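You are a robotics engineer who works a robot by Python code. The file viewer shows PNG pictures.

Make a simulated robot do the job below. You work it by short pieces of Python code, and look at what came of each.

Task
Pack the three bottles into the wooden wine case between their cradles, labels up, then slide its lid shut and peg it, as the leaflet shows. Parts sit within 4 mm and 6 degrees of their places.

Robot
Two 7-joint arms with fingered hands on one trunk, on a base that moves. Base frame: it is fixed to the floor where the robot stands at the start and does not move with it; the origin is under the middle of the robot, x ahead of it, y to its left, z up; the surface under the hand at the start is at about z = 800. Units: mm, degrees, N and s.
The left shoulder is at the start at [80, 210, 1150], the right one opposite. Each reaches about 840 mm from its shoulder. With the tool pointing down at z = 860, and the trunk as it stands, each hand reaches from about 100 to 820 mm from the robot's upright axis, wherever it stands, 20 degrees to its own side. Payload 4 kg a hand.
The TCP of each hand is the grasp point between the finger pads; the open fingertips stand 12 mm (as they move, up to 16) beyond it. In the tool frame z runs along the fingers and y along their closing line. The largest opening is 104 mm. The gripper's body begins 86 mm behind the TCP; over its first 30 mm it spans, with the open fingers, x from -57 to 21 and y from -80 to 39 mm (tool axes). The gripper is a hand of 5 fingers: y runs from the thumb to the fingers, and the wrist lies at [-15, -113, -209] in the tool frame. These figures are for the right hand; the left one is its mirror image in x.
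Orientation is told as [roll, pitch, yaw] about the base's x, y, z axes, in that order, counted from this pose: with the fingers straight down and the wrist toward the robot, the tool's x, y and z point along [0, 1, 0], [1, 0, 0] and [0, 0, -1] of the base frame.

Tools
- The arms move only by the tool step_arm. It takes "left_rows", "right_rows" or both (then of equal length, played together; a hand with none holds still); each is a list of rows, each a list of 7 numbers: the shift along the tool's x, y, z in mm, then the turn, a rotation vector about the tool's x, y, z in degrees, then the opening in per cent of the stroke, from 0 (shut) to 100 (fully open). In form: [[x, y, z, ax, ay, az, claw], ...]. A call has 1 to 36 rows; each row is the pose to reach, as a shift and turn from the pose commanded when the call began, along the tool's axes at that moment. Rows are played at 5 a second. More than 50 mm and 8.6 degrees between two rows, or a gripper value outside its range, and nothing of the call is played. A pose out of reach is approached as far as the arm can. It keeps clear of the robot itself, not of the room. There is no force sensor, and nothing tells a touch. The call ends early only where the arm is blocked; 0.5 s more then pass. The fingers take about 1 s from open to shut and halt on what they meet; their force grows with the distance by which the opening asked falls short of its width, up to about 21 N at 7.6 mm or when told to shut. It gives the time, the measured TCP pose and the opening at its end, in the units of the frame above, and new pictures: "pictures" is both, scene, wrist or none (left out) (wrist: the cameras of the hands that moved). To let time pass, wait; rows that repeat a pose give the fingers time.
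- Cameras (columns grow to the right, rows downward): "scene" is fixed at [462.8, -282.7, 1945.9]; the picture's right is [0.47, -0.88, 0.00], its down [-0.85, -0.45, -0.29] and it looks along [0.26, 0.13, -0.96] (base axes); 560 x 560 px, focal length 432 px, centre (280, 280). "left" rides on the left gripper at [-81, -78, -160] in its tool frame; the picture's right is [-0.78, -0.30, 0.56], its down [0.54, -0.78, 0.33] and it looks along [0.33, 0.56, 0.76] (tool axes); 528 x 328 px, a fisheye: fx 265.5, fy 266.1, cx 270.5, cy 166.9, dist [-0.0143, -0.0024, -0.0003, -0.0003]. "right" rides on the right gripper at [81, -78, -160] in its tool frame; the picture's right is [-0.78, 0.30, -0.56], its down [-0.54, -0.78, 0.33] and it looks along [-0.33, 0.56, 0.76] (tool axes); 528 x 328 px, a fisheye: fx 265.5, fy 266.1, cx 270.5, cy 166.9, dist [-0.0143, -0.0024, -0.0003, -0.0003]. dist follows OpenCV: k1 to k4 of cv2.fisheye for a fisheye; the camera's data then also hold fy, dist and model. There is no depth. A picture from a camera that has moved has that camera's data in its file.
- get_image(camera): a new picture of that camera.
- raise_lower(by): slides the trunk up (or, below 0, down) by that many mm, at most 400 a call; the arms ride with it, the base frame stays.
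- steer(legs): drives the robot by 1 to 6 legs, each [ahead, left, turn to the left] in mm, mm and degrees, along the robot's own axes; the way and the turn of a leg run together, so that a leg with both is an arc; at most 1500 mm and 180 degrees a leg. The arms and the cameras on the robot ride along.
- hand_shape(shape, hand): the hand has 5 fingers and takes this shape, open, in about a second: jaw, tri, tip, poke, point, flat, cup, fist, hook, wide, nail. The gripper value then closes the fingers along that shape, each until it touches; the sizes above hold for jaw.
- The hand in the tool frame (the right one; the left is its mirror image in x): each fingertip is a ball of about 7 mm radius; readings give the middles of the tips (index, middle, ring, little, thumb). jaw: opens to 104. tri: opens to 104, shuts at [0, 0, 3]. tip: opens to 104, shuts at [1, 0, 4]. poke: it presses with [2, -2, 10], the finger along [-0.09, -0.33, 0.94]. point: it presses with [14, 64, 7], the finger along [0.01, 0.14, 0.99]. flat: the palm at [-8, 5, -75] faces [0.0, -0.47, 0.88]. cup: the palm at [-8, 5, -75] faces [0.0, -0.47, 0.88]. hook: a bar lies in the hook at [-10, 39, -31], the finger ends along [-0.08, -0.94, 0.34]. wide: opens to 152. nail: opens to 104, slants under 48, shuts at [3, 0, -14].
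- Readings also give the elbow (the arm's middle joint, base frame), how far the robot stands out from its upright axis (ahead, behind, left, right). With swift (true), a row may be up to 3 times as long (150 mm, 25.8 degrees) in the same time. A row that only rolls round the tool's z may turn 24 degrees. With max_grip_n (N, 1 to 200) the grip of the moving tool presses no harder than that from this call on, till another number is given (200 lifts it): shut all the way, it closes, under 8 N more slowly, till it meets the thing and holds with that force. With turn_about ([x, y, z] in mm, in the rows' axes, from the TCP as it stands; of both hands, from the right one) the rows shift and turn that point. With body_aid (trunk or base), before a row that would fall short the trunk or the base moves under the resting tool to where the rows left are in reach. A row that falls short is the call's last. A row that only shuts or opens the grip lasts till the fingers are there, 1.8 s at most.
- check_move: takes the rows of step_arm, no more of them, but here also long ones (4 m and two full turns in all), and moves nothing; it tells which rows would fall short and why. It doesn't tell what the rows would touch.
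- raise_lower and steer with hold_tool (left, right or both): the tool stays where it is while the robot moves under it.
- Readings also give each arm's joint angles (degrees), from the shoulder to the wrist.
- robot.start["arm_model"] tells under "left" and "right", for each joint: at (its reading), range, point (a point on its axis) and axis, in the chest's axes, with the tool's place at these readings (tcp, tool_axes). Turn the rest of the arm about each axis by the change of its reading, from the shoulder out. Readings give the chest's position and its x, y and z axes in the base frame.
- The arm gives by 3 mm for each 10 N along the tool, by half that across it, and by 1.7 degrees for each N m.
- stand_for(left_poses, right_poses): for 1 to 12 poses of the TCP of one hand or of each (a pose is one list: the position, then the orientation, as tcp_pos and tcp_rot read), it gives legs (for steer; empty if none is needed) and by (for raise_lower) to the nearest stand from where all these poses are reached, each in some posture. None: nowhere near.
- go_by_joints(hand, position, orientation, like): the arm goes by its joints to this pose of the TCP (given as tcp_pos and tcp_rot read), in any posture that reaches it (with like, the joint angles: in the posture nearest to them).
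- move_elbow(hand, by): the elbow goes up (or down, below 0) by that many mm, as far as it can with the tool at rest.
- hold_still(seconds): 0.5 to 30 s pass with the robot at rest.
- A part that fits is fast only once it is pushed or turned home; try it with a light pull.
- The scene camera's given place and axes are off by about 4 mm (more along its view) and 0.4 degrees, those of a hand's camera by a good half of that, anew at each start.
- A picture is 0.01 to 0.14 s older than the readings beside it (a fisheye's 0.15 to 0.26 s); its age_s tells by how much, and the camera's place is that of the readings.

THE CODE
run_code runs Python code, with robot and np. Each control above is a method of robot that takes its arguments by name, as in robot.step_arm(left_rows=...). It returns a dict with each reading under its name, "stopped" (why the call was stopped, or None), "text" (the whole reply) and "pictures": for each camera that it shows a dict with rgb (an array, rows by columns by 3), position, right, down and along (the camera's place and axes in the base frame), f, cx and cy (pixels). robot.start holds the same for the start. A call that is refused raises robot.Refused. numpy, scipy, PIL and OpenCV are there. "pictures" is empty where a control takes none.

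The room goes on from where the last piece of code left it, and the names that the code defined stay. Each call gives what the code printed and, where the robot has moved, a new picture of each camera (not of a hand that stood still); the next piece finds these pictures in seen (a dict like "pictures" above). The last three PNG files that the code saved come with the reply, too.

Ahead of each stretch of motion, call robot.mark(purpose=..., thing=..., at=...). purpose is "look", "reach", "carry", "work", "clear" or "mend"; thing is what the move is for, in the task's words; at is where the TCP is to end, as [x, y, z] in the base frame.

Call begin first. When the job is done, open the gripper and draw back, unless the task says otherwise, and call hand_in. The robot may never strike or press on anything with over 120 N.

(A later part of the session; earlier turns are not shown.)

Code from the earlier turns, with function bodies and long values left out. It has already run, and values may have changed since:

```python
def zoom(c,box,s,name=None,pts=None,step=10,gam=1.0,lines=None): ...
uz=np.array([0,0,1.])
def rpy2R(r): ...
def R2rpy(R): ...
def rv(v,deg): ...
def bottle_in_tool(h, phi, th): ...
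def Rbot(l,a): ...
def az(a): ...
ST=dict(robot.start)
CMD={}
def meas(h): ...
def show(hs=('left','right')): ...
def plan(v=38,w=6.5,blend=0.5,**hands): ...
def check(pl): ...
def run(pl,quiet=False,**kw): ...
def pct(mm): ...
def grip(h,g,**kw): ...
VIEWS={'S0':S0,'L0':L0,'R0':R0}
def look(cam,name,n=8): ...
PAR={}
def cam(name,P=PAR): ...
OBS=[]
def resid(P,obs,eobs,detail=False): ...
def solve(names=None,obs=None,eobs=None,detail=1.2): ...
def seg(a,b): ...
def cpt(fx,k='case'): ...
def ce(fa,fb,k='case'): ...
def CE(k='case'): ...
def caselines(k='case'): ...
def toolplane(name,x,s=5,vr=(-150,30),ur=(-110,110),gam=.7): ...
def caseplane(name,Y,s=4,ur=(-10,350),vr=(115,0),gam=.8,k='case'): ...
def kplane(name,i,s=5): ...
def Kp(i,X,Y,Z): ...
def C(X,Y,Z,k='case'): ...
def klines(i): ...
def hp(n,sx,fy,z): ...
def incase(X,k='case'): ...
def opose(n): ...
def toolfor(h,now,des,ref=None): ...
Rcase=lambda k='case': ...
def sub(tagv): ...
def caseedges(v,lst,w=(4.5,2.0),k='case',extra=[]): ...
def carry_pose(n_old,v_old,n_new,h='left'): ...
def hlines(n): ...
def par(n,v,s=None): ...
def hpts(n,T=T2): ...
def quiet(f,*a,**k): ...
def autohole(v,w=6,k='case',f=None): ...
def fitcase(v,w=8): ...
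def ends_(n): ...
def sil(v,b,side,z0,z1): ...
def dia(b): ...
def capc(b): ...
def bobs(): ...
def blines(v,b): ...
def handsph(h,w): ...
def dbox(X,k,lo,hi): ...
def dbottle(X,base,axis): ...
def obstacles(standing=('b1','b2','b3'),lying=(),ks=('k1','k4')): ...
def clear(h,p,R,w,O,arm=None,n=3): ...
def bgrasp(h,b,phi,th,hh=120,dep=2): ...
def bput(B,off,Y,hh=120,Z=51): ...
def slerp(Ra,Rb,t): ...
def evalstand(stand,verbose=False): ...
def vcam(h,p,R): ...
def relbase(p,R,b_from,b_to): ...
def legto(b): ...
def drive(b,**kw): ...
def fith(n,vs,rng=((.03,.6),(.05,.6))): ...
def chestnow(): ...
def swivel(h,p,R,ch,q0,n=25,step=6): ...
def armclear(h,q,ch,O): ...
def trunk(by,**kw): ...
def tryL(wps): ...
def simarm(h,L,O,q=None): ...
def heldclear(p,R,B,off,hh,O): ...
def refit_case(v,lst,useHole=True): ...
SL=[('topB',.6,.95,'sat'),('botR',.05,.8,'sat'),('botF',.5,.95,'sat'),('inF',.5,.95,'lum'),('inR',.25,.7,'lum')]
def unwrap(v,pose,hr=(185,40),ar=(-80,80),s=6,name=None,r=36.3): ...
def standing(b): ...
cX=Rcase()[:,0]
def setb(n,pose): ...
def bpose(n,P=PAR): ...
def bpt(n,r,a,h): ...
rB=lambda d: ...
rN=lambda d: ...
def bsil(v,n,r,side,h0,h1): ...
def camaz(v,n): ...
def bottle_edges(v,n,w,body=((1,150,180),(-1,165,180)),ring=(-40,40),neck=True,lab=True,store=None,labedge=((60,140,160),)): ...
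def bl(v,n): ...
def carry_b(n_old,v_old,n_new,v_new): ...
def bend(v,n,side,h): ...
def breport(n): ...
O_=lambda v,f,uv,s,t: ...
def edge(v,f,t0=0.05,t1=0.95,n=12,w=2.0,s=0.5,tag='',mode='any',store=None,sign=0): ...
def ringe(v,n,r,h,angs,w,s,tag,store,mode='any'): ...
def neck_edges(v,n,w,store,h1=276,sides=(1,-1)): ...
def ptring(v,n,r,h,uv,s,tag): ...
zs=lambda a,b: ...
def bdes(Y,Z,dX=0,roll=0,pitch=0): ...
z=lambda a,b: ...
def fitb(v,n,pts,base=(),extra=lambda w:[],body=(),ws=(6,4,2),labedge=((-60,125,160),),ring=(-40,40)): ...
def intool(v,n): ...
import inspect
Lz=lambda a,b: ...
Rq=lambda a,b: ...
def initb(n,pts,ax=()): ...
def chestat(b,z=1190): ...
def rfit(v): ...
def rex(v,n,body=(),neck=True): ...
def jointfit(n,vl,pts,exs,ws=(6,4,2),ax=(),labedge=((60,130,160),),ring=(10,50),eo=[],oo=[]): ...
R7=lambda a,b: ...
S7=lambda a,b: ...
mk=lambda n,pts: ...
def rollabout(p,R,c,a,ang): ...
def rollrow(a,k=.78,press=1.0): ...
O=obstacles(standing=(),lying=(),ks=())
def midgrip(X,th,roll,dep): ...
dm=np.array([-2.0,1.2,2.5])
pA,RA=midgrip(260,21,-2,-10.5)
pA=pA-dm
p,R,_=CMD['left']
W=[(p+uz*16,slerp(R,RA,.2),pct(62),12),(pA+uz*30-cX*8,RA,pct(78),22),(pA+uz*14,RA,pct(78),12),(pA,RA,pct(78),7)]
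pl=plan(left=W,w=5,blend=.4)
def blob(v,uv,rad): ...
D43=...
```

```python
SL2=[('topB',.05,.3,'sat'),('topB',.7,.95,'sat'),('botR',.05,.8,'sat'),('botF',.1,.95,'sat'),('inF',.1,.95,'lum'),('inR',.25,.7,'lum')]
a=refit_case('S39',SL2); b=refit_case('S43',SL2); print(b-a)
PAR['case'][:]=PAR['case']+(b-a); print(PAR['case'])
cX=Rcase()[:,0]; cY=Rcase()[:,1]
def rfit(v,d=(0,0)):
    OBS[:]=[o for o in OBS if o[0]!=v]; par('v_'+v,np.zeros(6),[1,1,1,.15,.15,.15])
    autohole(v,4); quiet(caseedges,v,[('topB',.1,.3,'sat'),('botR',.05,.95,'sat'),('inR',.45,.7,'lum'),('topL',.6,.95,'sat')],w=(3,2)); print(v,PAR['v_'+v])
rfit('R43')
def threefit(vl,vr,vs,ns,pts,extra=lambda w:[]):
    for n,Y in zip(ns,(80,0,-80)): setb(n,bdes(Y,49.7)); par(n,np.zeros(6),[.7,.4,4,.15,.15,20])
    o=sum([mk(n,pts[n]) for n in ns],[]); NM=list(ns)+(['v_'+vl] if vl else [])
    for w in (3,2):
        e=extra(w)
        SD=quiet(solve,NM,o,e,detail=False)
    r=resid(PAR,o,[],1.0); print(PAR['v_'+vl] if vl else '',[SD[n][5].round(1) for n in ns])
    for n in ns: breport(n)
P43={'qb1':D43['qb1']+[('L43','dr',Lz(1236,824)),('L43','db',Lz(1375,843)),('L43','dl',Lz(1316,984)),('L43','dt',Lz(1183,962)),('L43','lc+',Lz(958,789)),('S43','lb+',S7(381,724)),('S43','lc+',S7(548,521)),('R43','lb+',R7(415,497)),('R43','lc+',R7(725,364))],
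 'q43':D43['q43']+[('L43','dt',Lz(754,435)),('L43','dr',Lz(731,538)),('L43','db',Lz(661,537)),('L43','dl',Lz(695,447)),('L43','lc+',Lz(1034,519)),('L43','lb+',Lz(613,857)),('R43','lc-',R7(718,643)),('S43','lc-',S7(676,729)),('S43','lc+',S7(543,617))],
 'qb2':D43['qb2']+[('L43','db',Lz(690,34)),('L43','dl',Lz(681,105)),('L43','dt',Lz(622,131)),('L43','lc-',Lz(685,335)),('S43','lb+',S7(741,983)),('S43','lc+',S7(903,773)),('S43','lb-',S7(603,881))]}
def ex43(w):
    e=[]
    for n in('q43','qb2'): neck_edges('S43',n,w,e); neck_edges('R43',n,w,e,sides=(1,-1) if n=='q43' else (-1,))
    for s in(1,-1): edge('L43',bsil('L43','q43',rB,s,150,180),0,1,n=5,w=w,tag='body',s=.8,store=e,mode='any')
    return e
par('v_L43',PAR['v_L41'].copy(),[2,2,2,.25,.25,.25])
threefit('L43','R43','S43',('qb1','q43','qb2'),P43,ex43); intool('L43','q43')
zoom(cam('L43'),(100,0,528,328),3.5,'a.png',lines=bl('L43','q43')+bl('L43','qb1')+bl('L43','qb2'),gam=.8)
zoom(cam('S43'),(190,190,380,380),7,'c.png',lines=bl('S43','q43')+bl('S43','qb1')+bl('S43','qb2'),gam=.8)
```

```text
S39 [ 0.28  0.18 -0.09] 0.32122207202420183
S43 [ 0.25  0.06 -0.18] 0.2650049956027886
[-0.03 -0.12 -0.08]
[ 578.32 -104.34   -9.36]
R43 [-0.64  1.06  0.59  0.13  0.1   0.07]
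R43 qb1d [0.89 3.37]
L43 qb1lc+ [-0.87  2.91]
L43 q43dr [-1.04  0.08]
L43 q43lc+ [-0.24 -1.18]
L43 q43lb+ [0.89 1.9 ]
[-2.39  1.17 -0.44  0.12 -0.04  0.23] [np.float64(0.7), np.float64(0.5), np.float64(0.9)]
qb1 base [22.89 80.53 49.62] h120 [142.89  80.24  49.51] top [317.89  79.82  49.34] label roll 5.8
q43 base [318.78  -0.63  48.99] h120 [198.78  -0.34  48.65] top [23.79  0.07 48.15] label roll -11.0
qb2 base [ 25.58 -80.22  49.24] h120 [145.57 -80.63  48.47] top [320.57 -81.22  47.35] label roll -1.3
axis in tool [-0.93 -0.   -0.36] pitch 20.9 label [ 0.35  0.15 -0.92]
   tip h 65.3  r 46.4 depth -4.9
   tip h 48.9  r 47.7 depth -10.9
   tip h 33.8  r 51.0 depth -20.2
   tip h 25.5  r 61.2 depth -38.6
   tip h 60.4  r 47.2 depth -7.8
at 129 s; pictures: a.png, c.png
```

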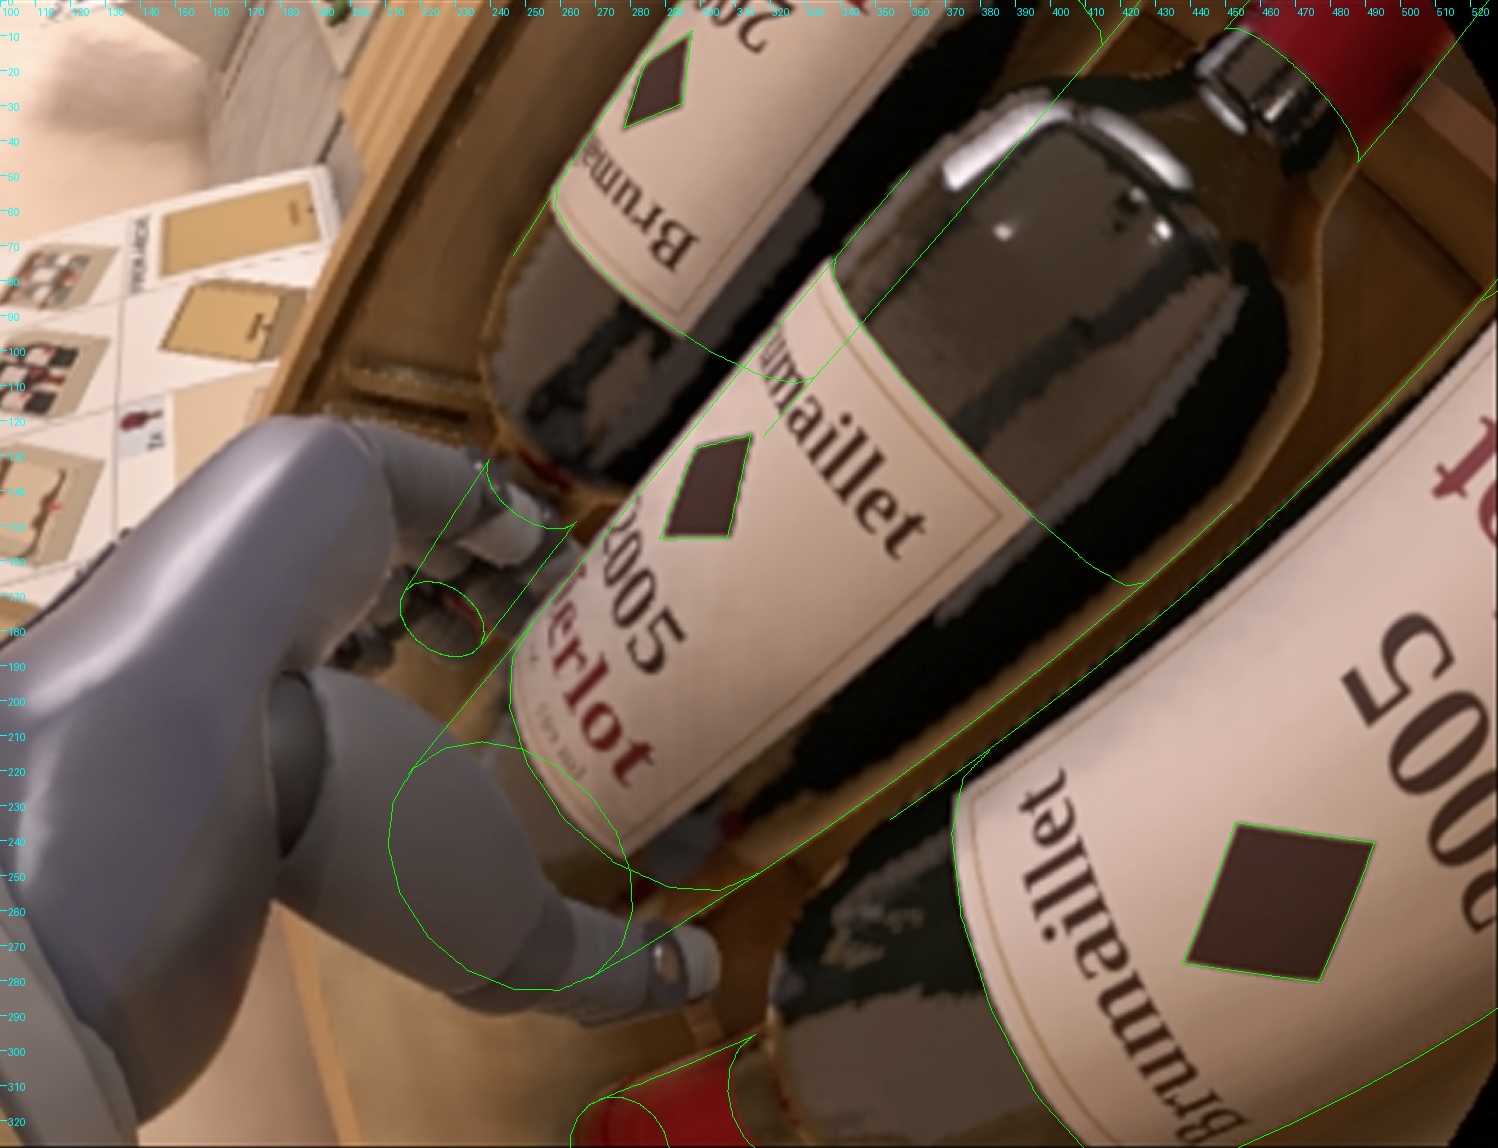

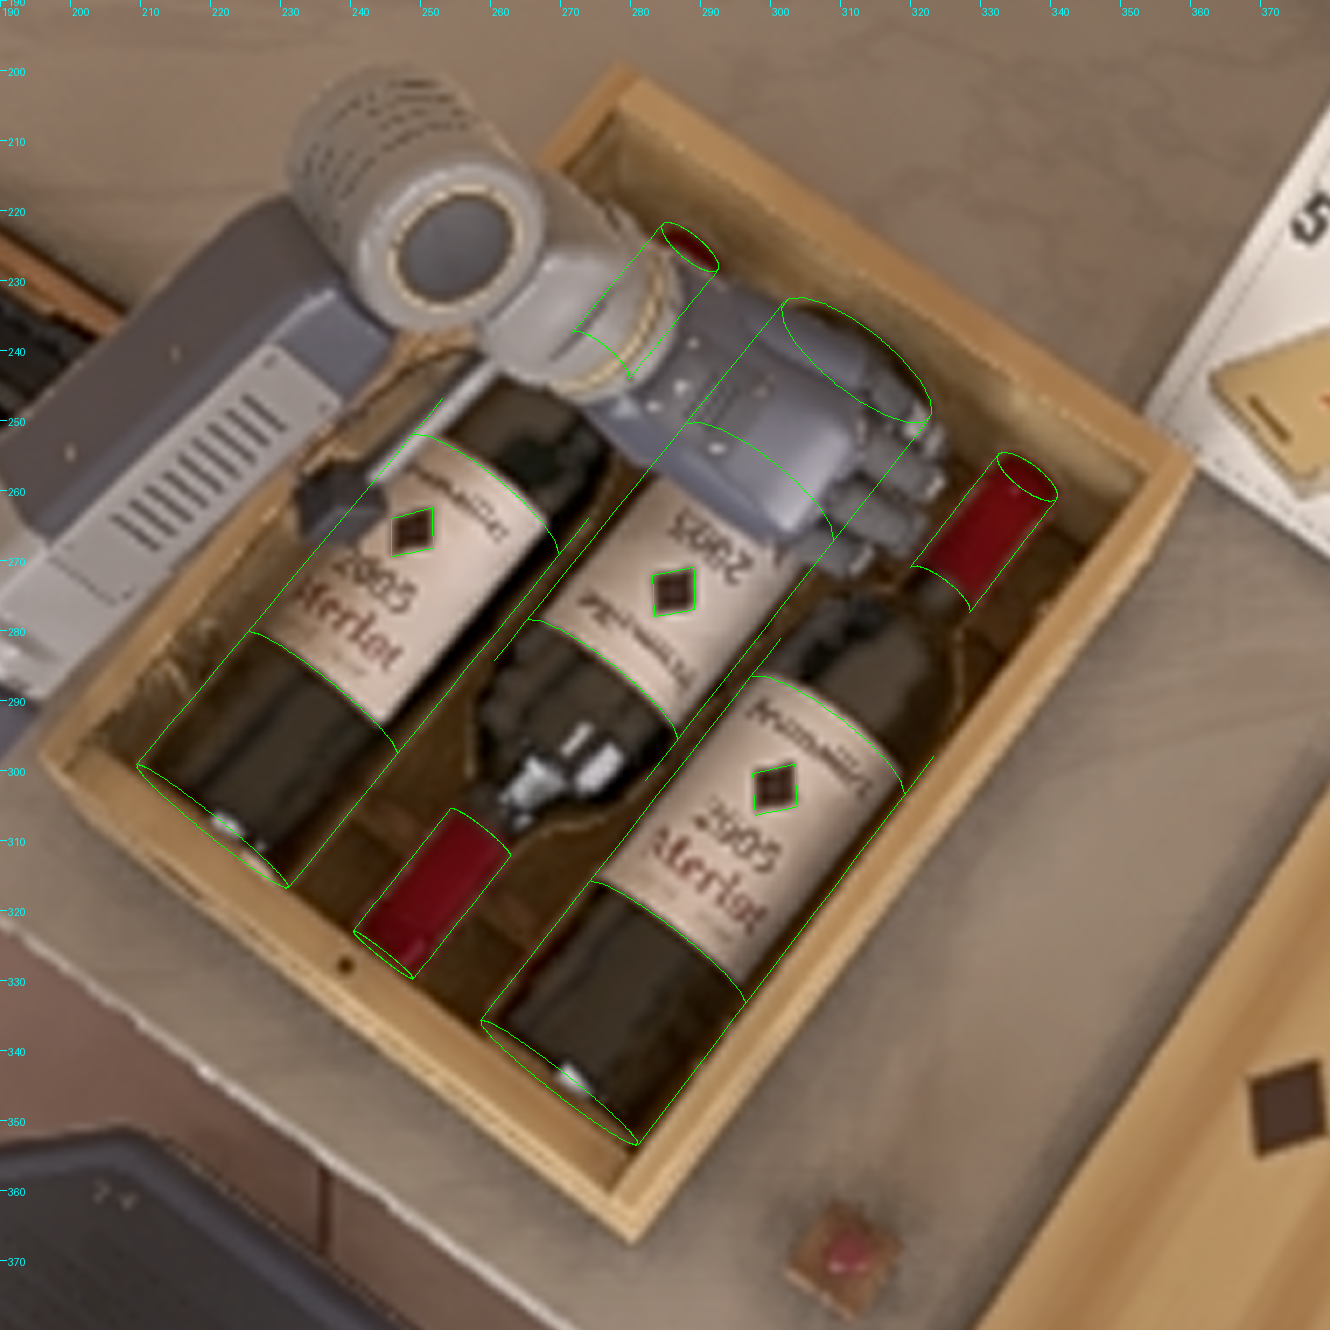

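```python
p,R,g=CMD['left']; dm=meas('left')[0]-p+PAR['v_L43'][:3]; print(dm)
p=p+uz*1.2
run({'left':[(p,R,pct(70))]},quiet=True,max_grip_n=16); grip('left',0)
c=C(260,-.4,48.9)-dm
L=[rollabout(p,R,c,cX,-a)+(0,) for a in (2,5,8,10.8,12)]
robot.mark(purpose='mend',thing='third bottle',at=[float(x) for x in L[-1][0]])
run({'left':L}); print(ST['left_fingertips'])
look('left','L44'); look('right','R44'); look('scene','S44'); par('v_L44',PAR['v_L43'].copy(),[2,2,2,.25,.25,.25]); rfit('R44')
setb('q44',bdes(-.4,48.9))
zoom(cam('L44'),(100,0,528,328),3.5,'a.png',lines=bl('L44','q44')+bl('L44','qb1')+bl('L44','qb2'),gam=.8)
zoom(cam('R44'),(20,40,250,200),7,'b.png',lines=bl('R44','q44'),gam=.7)
zoom(cam('S44'),(190,190,380,380),7,'c.png',lines=bl('S44','q44'),gam=.8)
```

```text
[-3.25  0.27 -0.54]
t 130.8 stopped None base [272.7, 7.0, -8.7] chest [273.8, 1.1, 1188.8]
left [ 835.7 -147.   864.5] [21.0, 2.2, -99.6] w 60.6 | meas-cmd [0.05 0.9  0.69] [ 0.2  -0.03 -0.33] 
   q [-30.5, 44.4, 17.3, 65.1, 17.4, -80.9, -82.3] elbow [529.8, 71.0, 961.9]
t 132.3 stopped None base [272.7, 7.0, -8.7] chest [275.1, 1.8, 1188.1]
left [ 836.  -145.   864.6] [21.1, -9.6, -99.4] w 59.7 | meas-cmd [-0.07  0.39  0.85] [ 0.38 -0.18 -0.11] 
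   q [-28.8, 40.8, 22.6, 66.7, 28.9, -78.8, -87.7] elbow [522.2, 85.0, 948.3]
[[-5.9, 41.0, 4.0], [11.2, 40.3, 4.0], [27.5, 36.1, 0.7], [42.2, 37.8, -13.0], [1.0, -36.5, 2.8]]
R44 [-1.09  0.73  0.99  0.18  0.14  0.11]
at 133 s; pictures: scene, left, a.png, b.png, c.png
```

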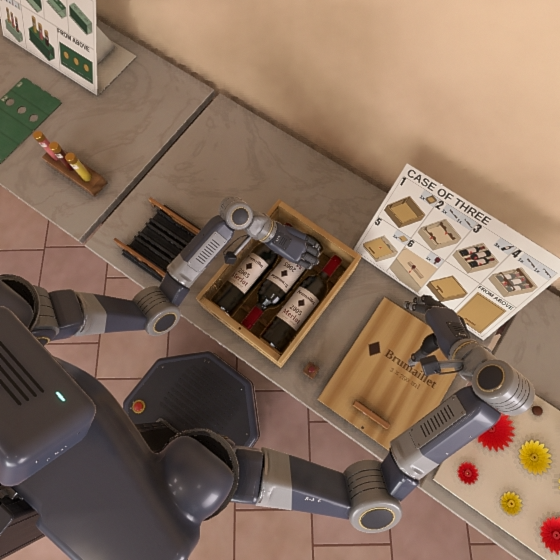

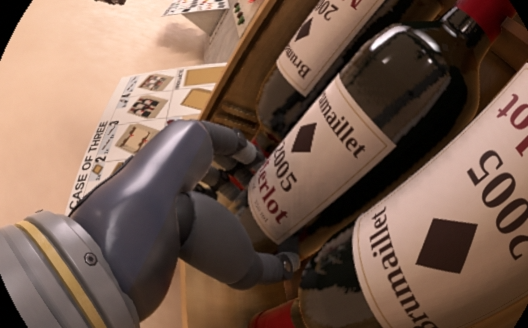

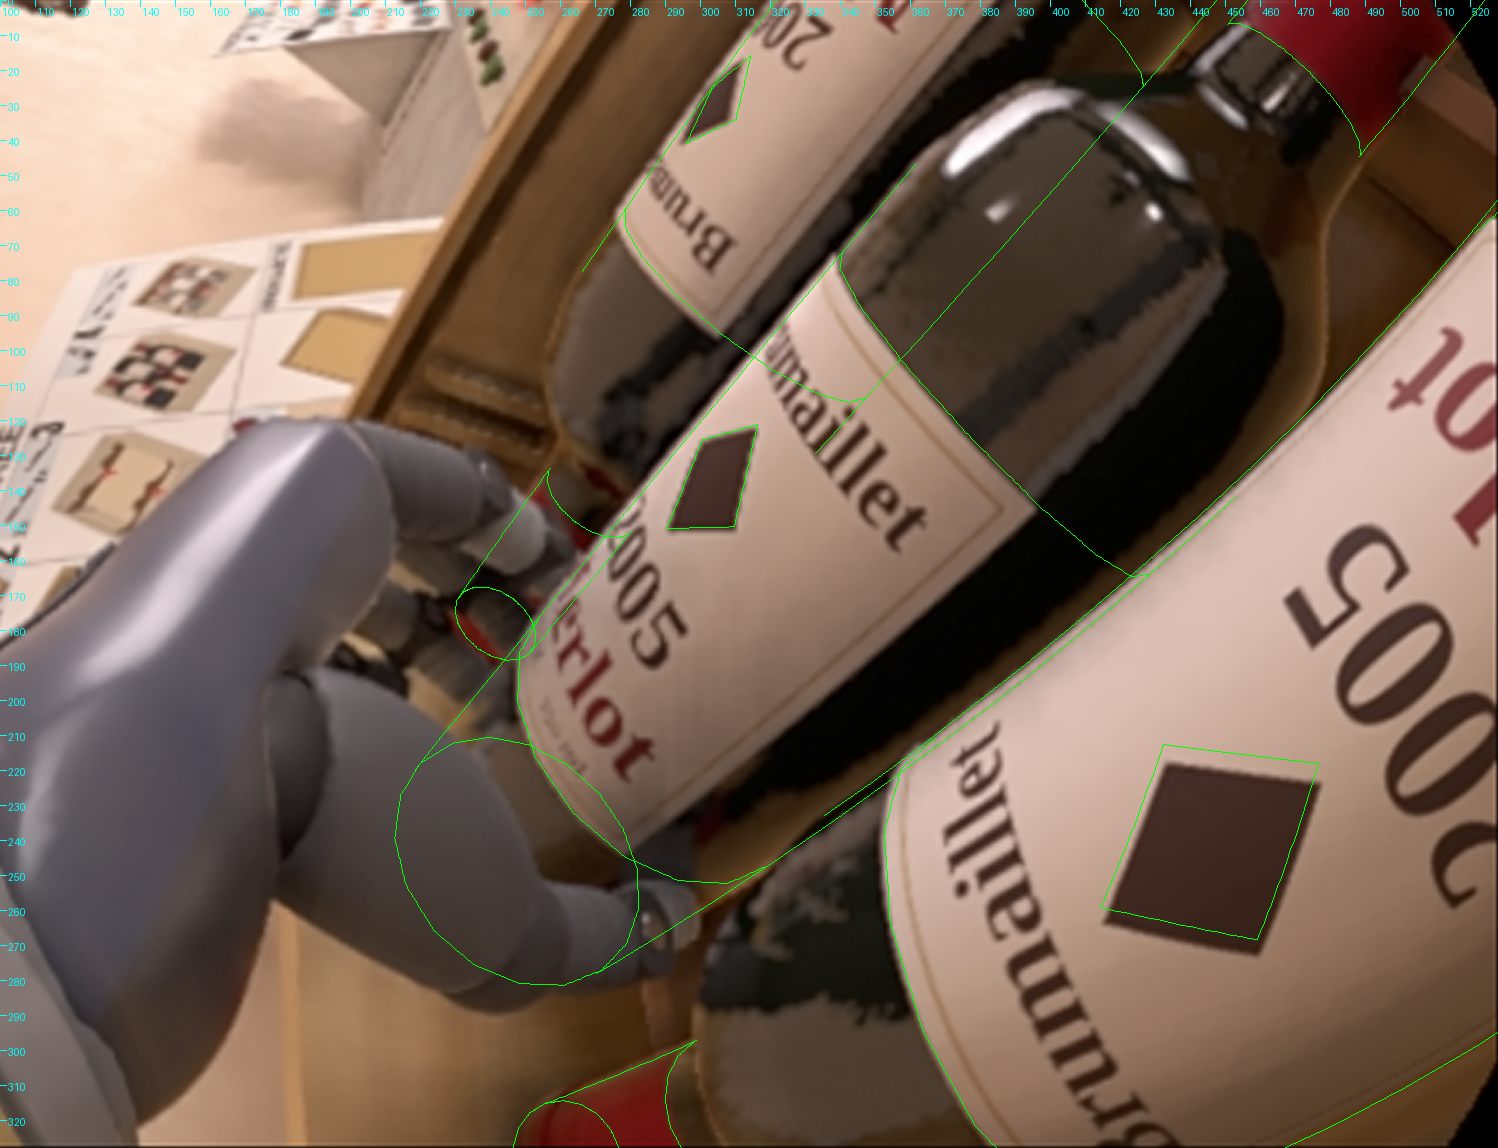

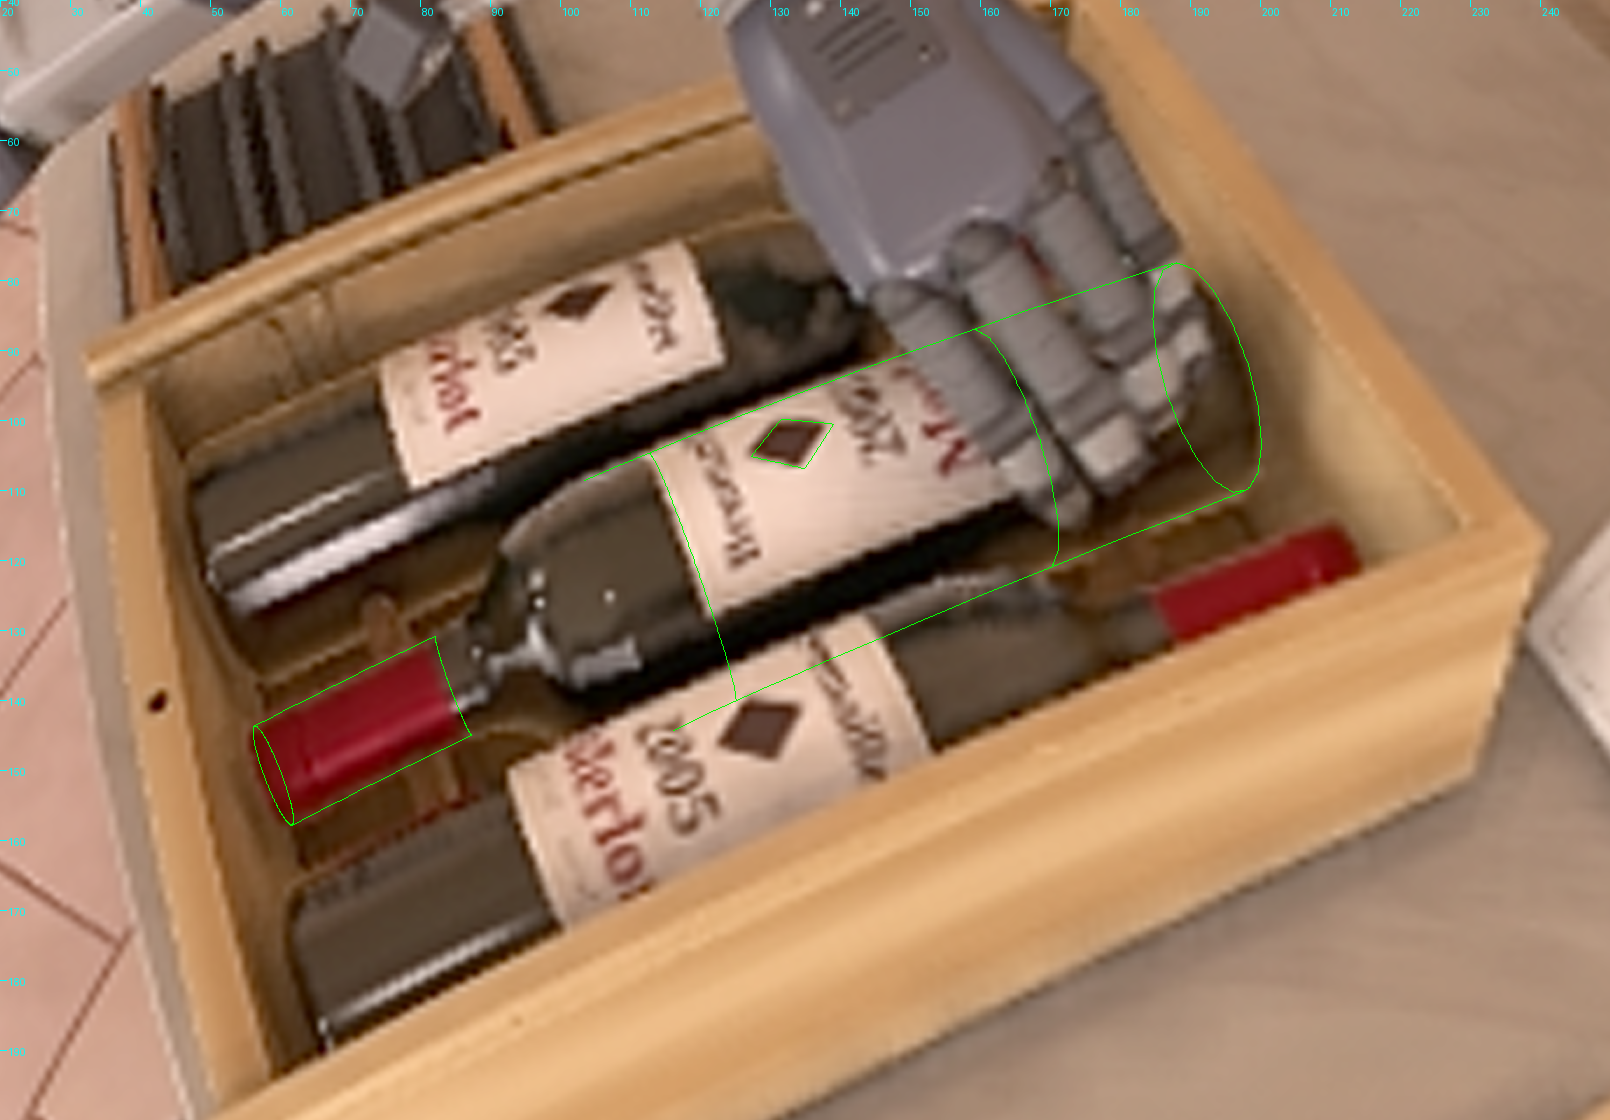

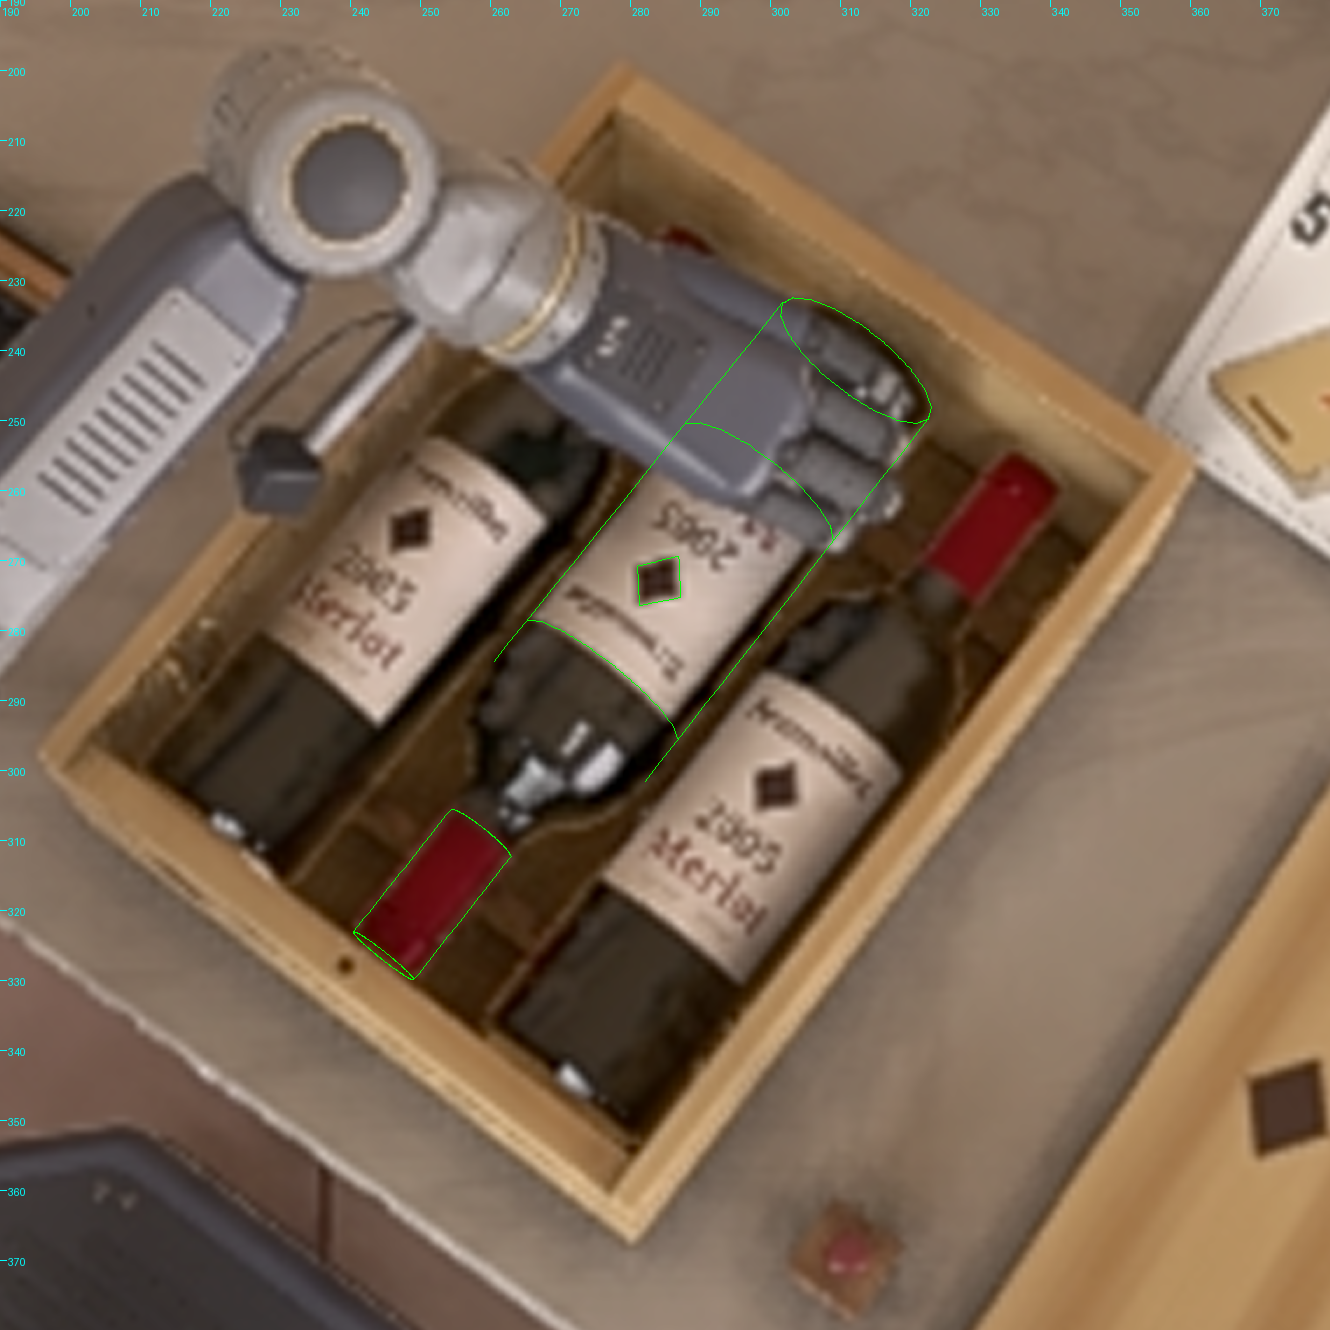

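```python
O=obstacles(standing=(),lying=(),ks=())
O['b3']=lambda X:dbottle(X,C(318.8,-.4,49),-cX); O['b2']=lambda X:dbottle(X,C(25.5,-80,49),cX)
O['crB']=lambda X:np.minimum(dbox(X,'case',(270.7,37,0),(279,66,51)),dbox(X,'case',(270.7,94,0),(279,123,51)))
O['crF']=lambda X:dbox(X,'case',(63.5,14,0),(71.7,43,51))
O['rib']=lambda X:np.minimum(dbox(X,'case',(263,118.5,0),(287,124,92)),dbox(X,'case',(56,118.5,0),(80,124,92)))
def b1grip(X,th,roll,dep,flip=False):
    B=bottle_in_tool('left',0,th); Rr_=rv(cX,-roll)@Rbot(uz,cX if flip else -cX)@B.T
    off=np.array([0,0,3.3])-dep*np.array([-np.sin(np.radians(th)),0,np.cos(np.radians(th))])
    return C(X,80.2,49.3)-Rr_@off,Rr_
out=[]
for th in (0,10,20,30):
  for dep in (0,-3,-6):
    for X in range(250,302,4):
      for r0 in (-15,-10,-5,0,5):
        res=[clear('left',*b1grip(X,th,r,dep),w,O,n=1)[0] for r,w in((r0+4,35),(r0-5,35))]
        out.append((min(r[0] for r in res),'neck',th,dep,X,r0,res))
for o in sorted(out,reverse=True)[:5]: print(o)
out=[]
for th in (-10,0,10,20,30):
  for dep in (0,-5,-10,-14):
    for X in range(34,110,6):
      for r0 in (-40,-35,-30,-25,-20):
        res=[clear('left',*b1grip(X,th,r,dep),w,O,n=1)[0] for r,w in((r0+4,75),(r0-4,75))]
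        out.append((min(r[0] for r in res),'body',th,dep,X,r0,res))
for o in sorted(out,reverse=True)[:5]: print(o)
```

```text
(-3.9, 'neck', 0, -6, 254, -10, [(-2.2, 'wallL', 23), (-3.9, 'crB', 10)])
(-4.3, 'neck', 0, -6, 274, -10, [(-4.1, 'crB', 0), (-4.3, 'crB', 0)])
(-4.6, 'neck', 10, -6, 274, -10, [(-4.5, 'crB', 0), (-4.6, 'b3', 2)])
(-4.6, 'neck', 10, -6, 254, -10, [(-2.4, 'wallL', 23), (-4.6, 'b3', 2)])
(-4.6, 'neck', 10, -6, 250, -10, [(-2.4, 'wallL', 23), (-4.6, 'b3', 2)])
(-5.0, 'body', 0, -14, 46, -25, [(-4.7, 'crF', 10), (-5.0, 'crF', 11)])
(-5.5, 'body', 0, -14, 34, -25, [(-5.5, 'crF', 10), (-5.5, 'crF', 10)])
(-5.7, 'body', 10, -10, 46, -25, [(-5.7, 'crF', 10), (-5.7, 'crF', 10)])
(-5.7, 'body', 10, -14, 46, -25, [(-3.7, 'crF', 10), (-5.7, 'crF', 10)])
(-6.1, 'body', 20, -10, 52, -25, [(-6.1, 'crF', 5), (-6.1, 'crF', 5)])
at 133 s; pictures: none, as the robot has not moved
```

```python
O['b1']=lambda X:dbottle(X,C(23,80.2,49.3),cX)
p,R,_=CMD['left']; dm=np.array([-2.6,.9,0.])
pB,RB=b1grip(205,8,-8,-29); pB=pB-dm
for r,w in((-8,58),(-8,50),(-16,50)): print(r,w,clear('left',*b1grip(205,8,r,-29),w,O,n=4))
CMD['left']=(p,R,pct(74))
W=[(p+uz*14,slerp(R,RB,.1),pct(76),10),(p+uz*42-cX*8+cY*4,slerp(R,RB,.4),pct(72),20),(pB+uz*24+cX*10-cY*16,RB,pct(60),28),(pB+uz*12-cY*2,RB,pct(58),15),(pB,RB,pct(58),7)]
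pl=plan(left=W,w=6,blend=.4); check(pl)
for p_,R_,g in pl['left']: print(incase(p_+dm).round(),round(g),clear('left',p_+dm,R_,max(g*1.04,40),O,n=3))
CMD['left']=(p,R,0)
```

```text
-8 58 [(-2.6, 'wallL', 21), (1.8, 'b1', 0), (3.4, 'b3', 0), (41.2, 'crB', 10)]
-8 50 [(-1.3, 'b1', 0), (1.0, 'wallL', 21), (7.1, 'b3', 0), (41.5, 'crB', 10)]
-16 50 [(-1.3, 'b1', 0), (-0.5, 'b3', 1), (8.3, 'wallL', 21), (38.4, 'crB', 10)]
10 rows: every row is in reach
left fingertips at the last pose, as now bent (base frame): [[784.0, -103.0, 873.0], [800.0, -105.0, 876.0], [817.0, -105.0, 882.0], [828.0, -111.0, 896.0], [802.0, -29.0, 886.0]]
[258.   2.  64.] 71 [(1.8, 'b3', 0), (4.7, 'crB', 20), (5.3, 'b1', 21)]
[258.   2.  73.] 73 [(5.2, 'b3', 20), (9.9, 'b1', 21), (10.5, 'crB', 20)]
[254.   4.  89.] 71 [(12.3, 'b3', 0), (18.6, 'b1', 20), (22.4, 'b2', 0)]
[246.  13. 103.] 68 [(13.7, 'b3', 0), (21.4, 'b1', 20), (31.8, 'b2', 0)]
[231.  35. 104.] 63 [(4.9, 'b3', 0), (14.2, 'b1', 20), (34.9, 'wallL', 21)]
[216.  57. 104.] 58 [(6.8, 'b3', 0), (14.8, 'b1', 20), (18.5, 'wallL', 21)]
[208.  69.  97.] 56 [(5.7, 'wallL', 21), (7.8, 'b3', 0), (12.3, 'b1', 20)]
[205.  74.  89.] 56 [(-1.2, 'wallL', 21), (6.5, 'b3', 0), (7.3, 'b1', 0)]
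[205.  75.  83.] 56 [(-2.3, 'wallL', 21), (2.9, 'b1', 0), (4.0, 'b3', 0)]
[205.  76.  81.] 56 [(-2.6, 'wallL', 21), (1.8, 'b1', 0), (3.4, 'b3', 0)]
at 133 s; pictures: scene
```

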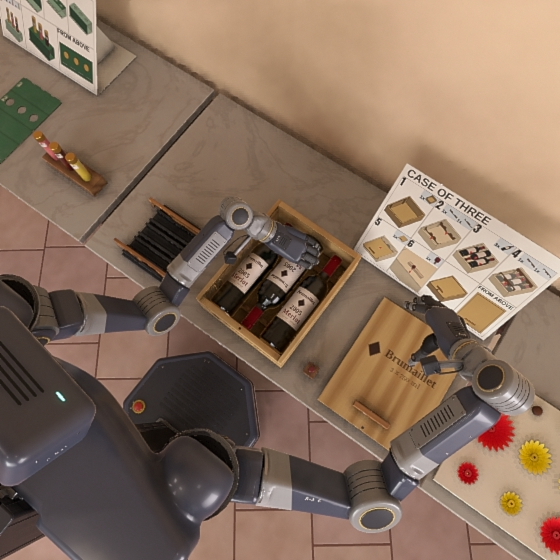

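```python
robot.mark(purpose='clear',thing='third bottle',at=[float(x) for x in W[1][0]])
grip('left',pct(75))
pB,RB=b1grip(205,8,-9,-30); pB=pB-dm
W=[(p+uz*14,slerp(R,RB,.1),pct(75),10),(p+uz*47-cX*8+cY*4,slerp(R,RB,.4),pct(70),20),(pB+uz*28+cX*10-cY*16,RB,pct(56),28),(pB+uz*12-cY*2,RB,pct(54),15),(pB,RB,pct(54),7)]
pl=plan(left=W,w=6,blend=.4)
robot.mark(purpose='mend',thing='first bottle',at=[float(x) for x in pB])
run(pl); print(ST['left_fingertips'])
look('left','L45'); look('right','R45'); look('scene','S45'); par('v_L45',PAR['v_L43'].copy(),[2,2,2,.25,.25,.25]); rfit('R45')
zoom(cam('L45'),(100,0,528,328),3.5,'a.png',lines=bl('L45','q44')+bl('L45','qb1'),gam=.8)
zoom(cam('R45'),(20,40,250,200),7,'b.png',lines=bl('R45','q44'),gam=.7)
```

```text
t 134.2 stopped None base [272.7, 7.0, -8.7] chest [274.3, 1.6, 1189.1]
left [ 837.1 -146.   862.7] [21.0, -9.9, -99.5] w 74.1 | meas-cmd [ 1.03 -0.61 -1.05] [ 29.62 -34.07 -89.93] 
   q [-28.8, 40.7, 22.8, 66.6, 29.3, -78.7, -87.8] elbow [520.2, 82.5, 949.9]
t 136.8 stopped None base [272.7, 7.0, -8.7] chest [274.3, 1.7, 1189.2]
left [796.9 -64.7 885.4] [8.2, 9.0, -99.3] w 54.0 | meas-cmd [ 1.97 -0.2   1.01] [ 13.83  -0.48 -99.53] 
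   q [-25.4, 44.0, 16.4, 74.0, 15.2, -103.6, -76.8] elbow [541.2, 85.8, 961.7]
[[-6.1, 32.9, 3.9], [11.3, 35.0, 4.5], [27.4, 34.1, 0.6], [43.1, 36.9, -13.1], [0.1, -35.0, 3.6]]
R45 [-1.08  0.65  1.02  0.18  0.13  0.11]
at 137 s; pictures: scene, left, a.png, b.png
```

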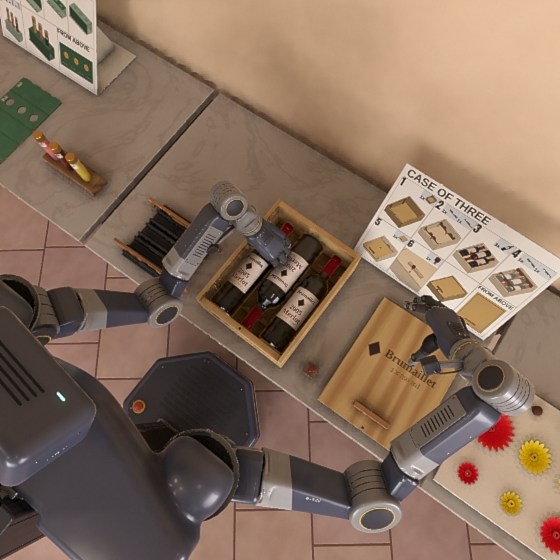

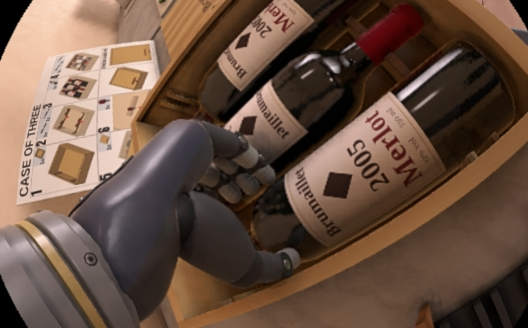

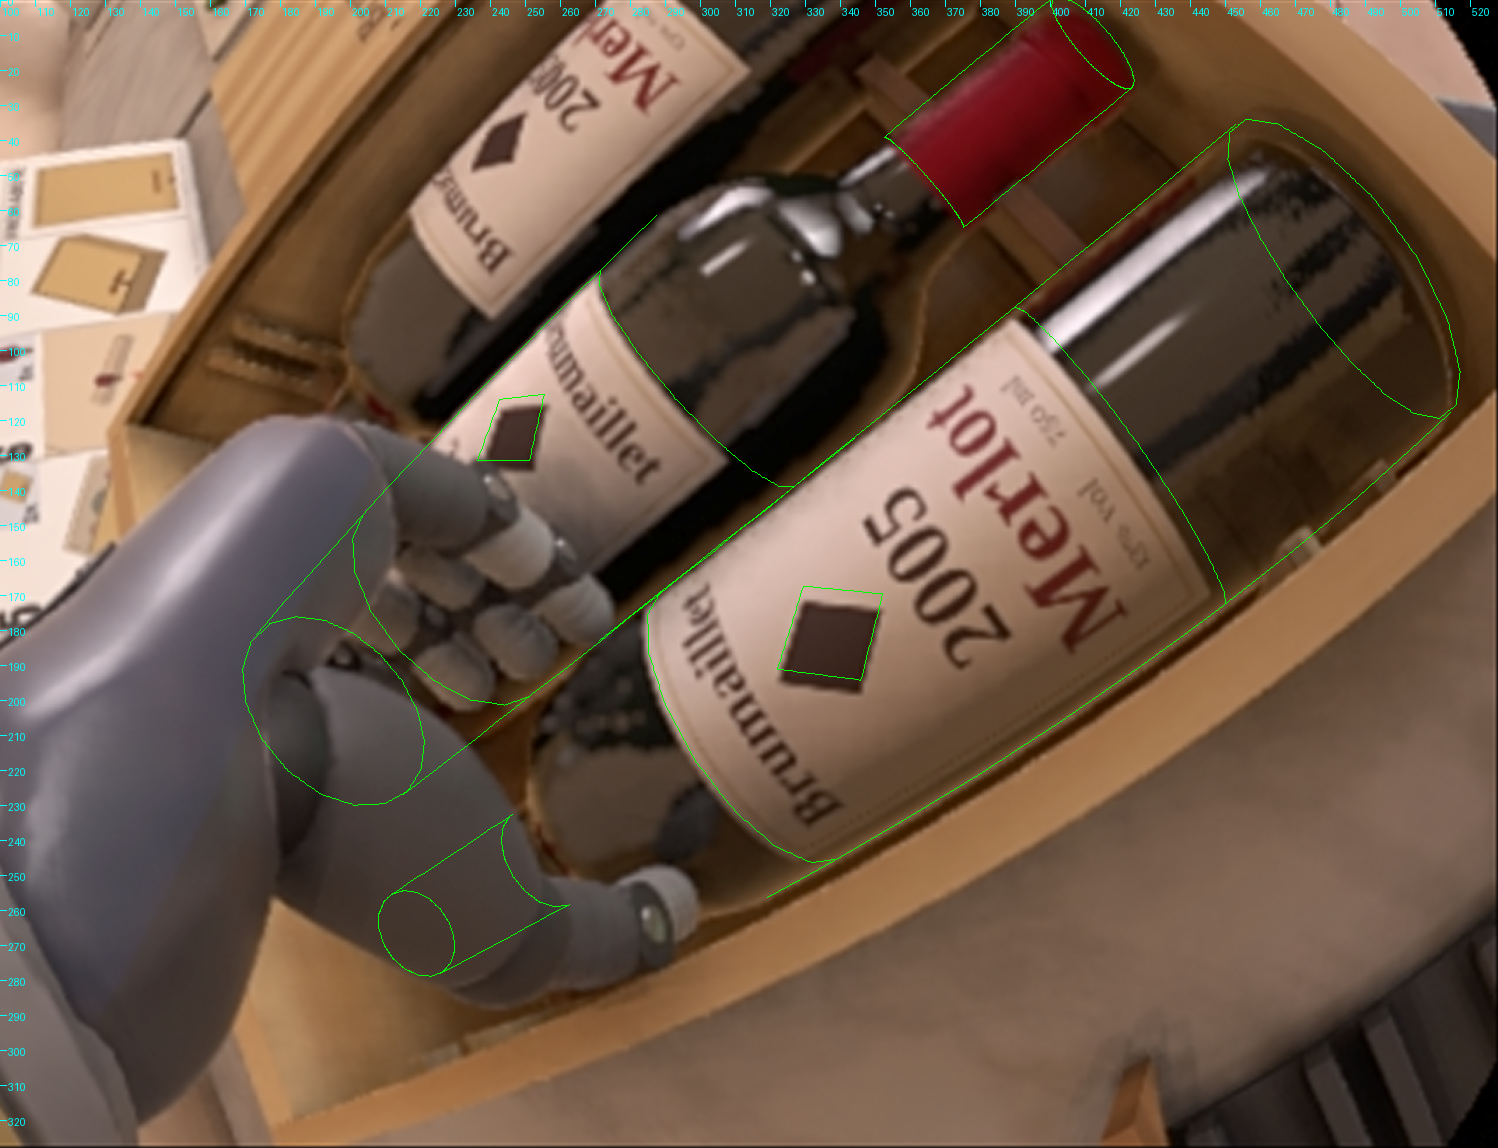

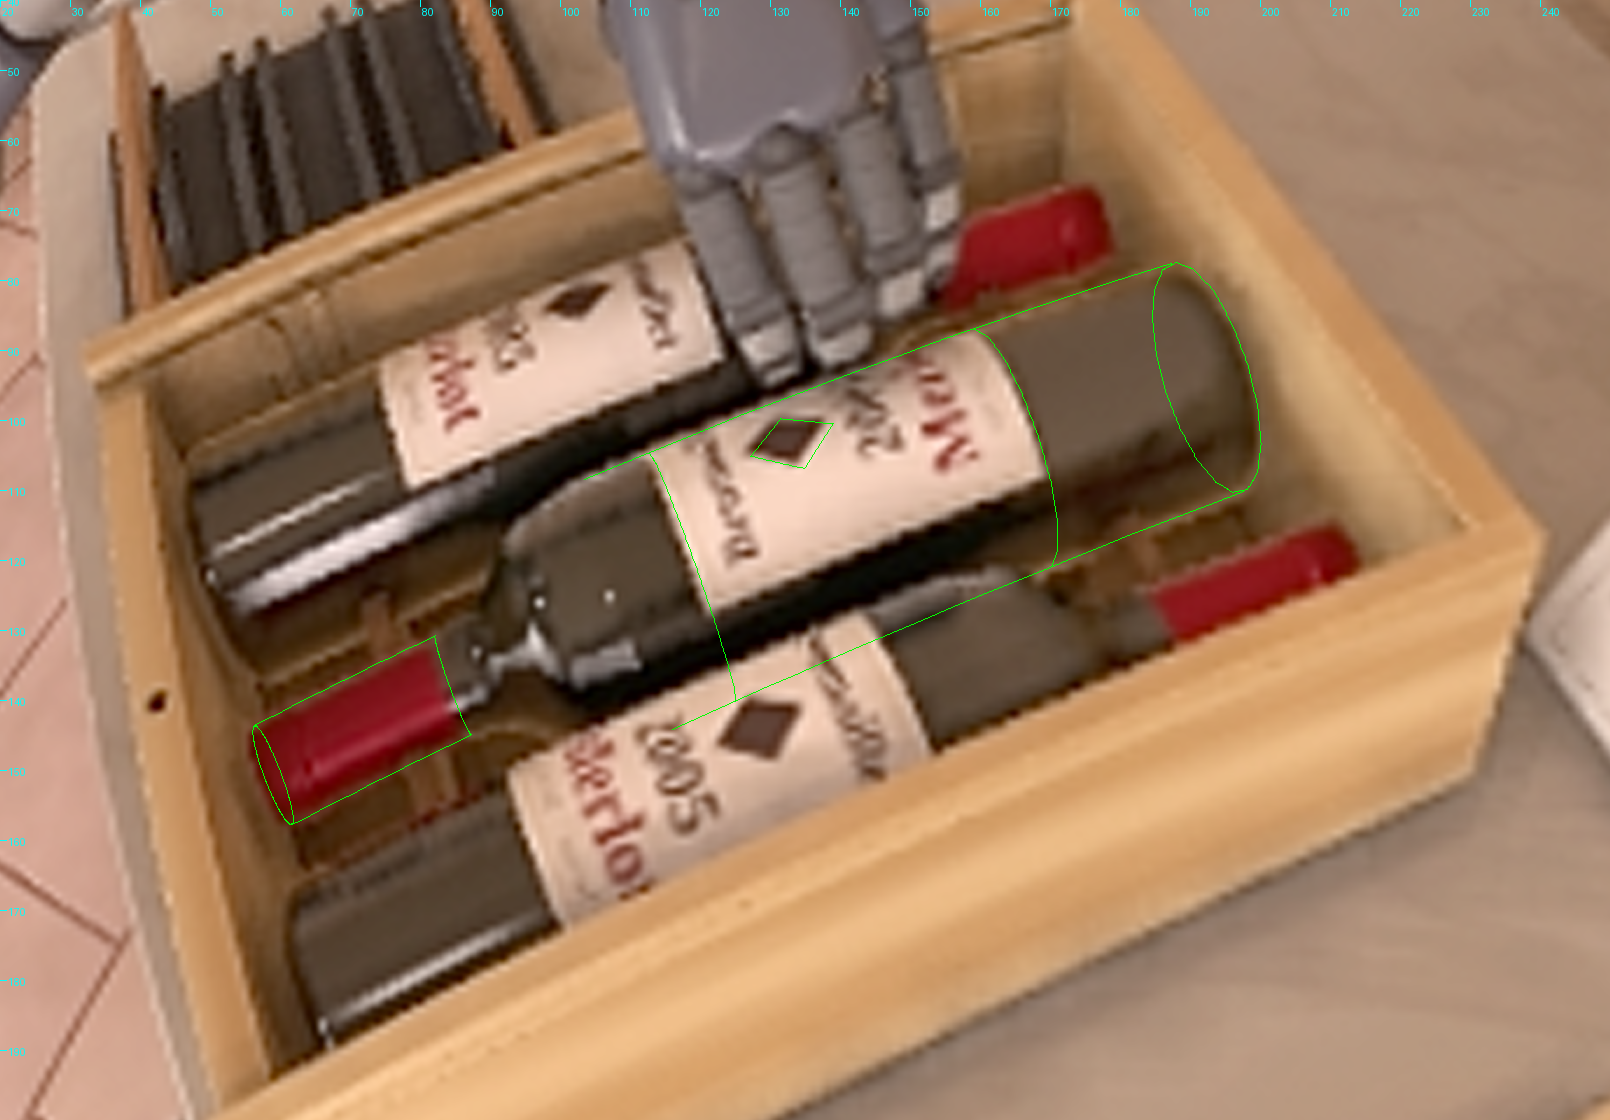

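```python
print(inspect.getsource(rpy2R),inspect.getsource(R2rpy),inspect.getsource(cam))
RB1=RB.copy(); RB=np.array([[0,1,0],[1,0,0],[0,0,-1.]])
VIEWS['L45']['tool']=meas('left'); VIEWS['R45']['tool']=meas('right'); show(); rfit('R45')
import types
used=set()
for f in list(globals().values()):
    if isinstance(f,types.FunctionType): used|=set(f.__code__.co_names)
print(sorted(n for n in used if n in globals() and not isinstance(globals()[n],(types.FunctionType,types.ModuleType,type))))
```

```text
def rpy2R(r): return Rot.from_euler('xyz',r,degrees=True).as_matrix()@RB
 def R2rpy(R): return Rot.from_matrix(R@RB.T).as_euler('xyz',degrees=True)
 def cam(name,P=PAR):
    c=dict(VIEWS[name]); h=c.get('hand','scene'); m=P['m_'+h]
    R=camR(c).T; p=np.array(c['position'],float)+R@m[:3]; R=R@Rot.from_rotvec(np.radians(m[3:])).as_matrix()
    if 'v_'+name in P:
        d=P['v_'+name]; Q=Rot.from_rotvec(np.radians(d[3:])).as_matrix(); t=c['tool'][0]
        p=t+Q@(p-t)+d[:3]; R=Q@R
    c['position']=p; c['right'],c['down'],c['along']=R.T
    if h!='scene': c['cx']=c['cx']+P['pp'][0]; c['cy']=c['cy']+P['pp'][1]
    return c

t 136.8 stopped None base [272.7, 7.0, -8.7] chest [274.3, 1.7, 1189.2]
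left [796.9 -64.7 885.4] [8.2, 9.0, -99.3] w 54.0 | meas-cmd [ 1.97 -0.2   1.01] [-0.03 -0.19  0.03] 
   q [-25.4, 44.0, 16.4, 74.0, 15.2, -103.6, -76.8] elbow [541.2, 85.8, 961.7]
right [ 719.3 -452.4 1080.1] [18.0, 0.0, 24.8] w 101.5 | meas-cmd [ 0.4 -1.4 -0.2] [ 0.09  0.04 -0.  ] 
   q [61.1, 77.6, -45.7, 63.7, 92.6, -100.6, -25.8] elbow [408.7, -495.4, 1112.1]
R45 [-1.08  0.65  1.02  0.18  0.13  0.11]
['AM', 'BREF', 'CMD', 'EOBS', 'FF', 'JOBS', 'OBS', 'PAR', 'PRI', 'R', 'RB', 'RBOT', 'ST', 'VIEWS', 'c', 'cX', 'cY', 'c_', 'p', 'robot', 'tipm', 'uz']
at 137 s; pictures: none, as the robot has not moved
```

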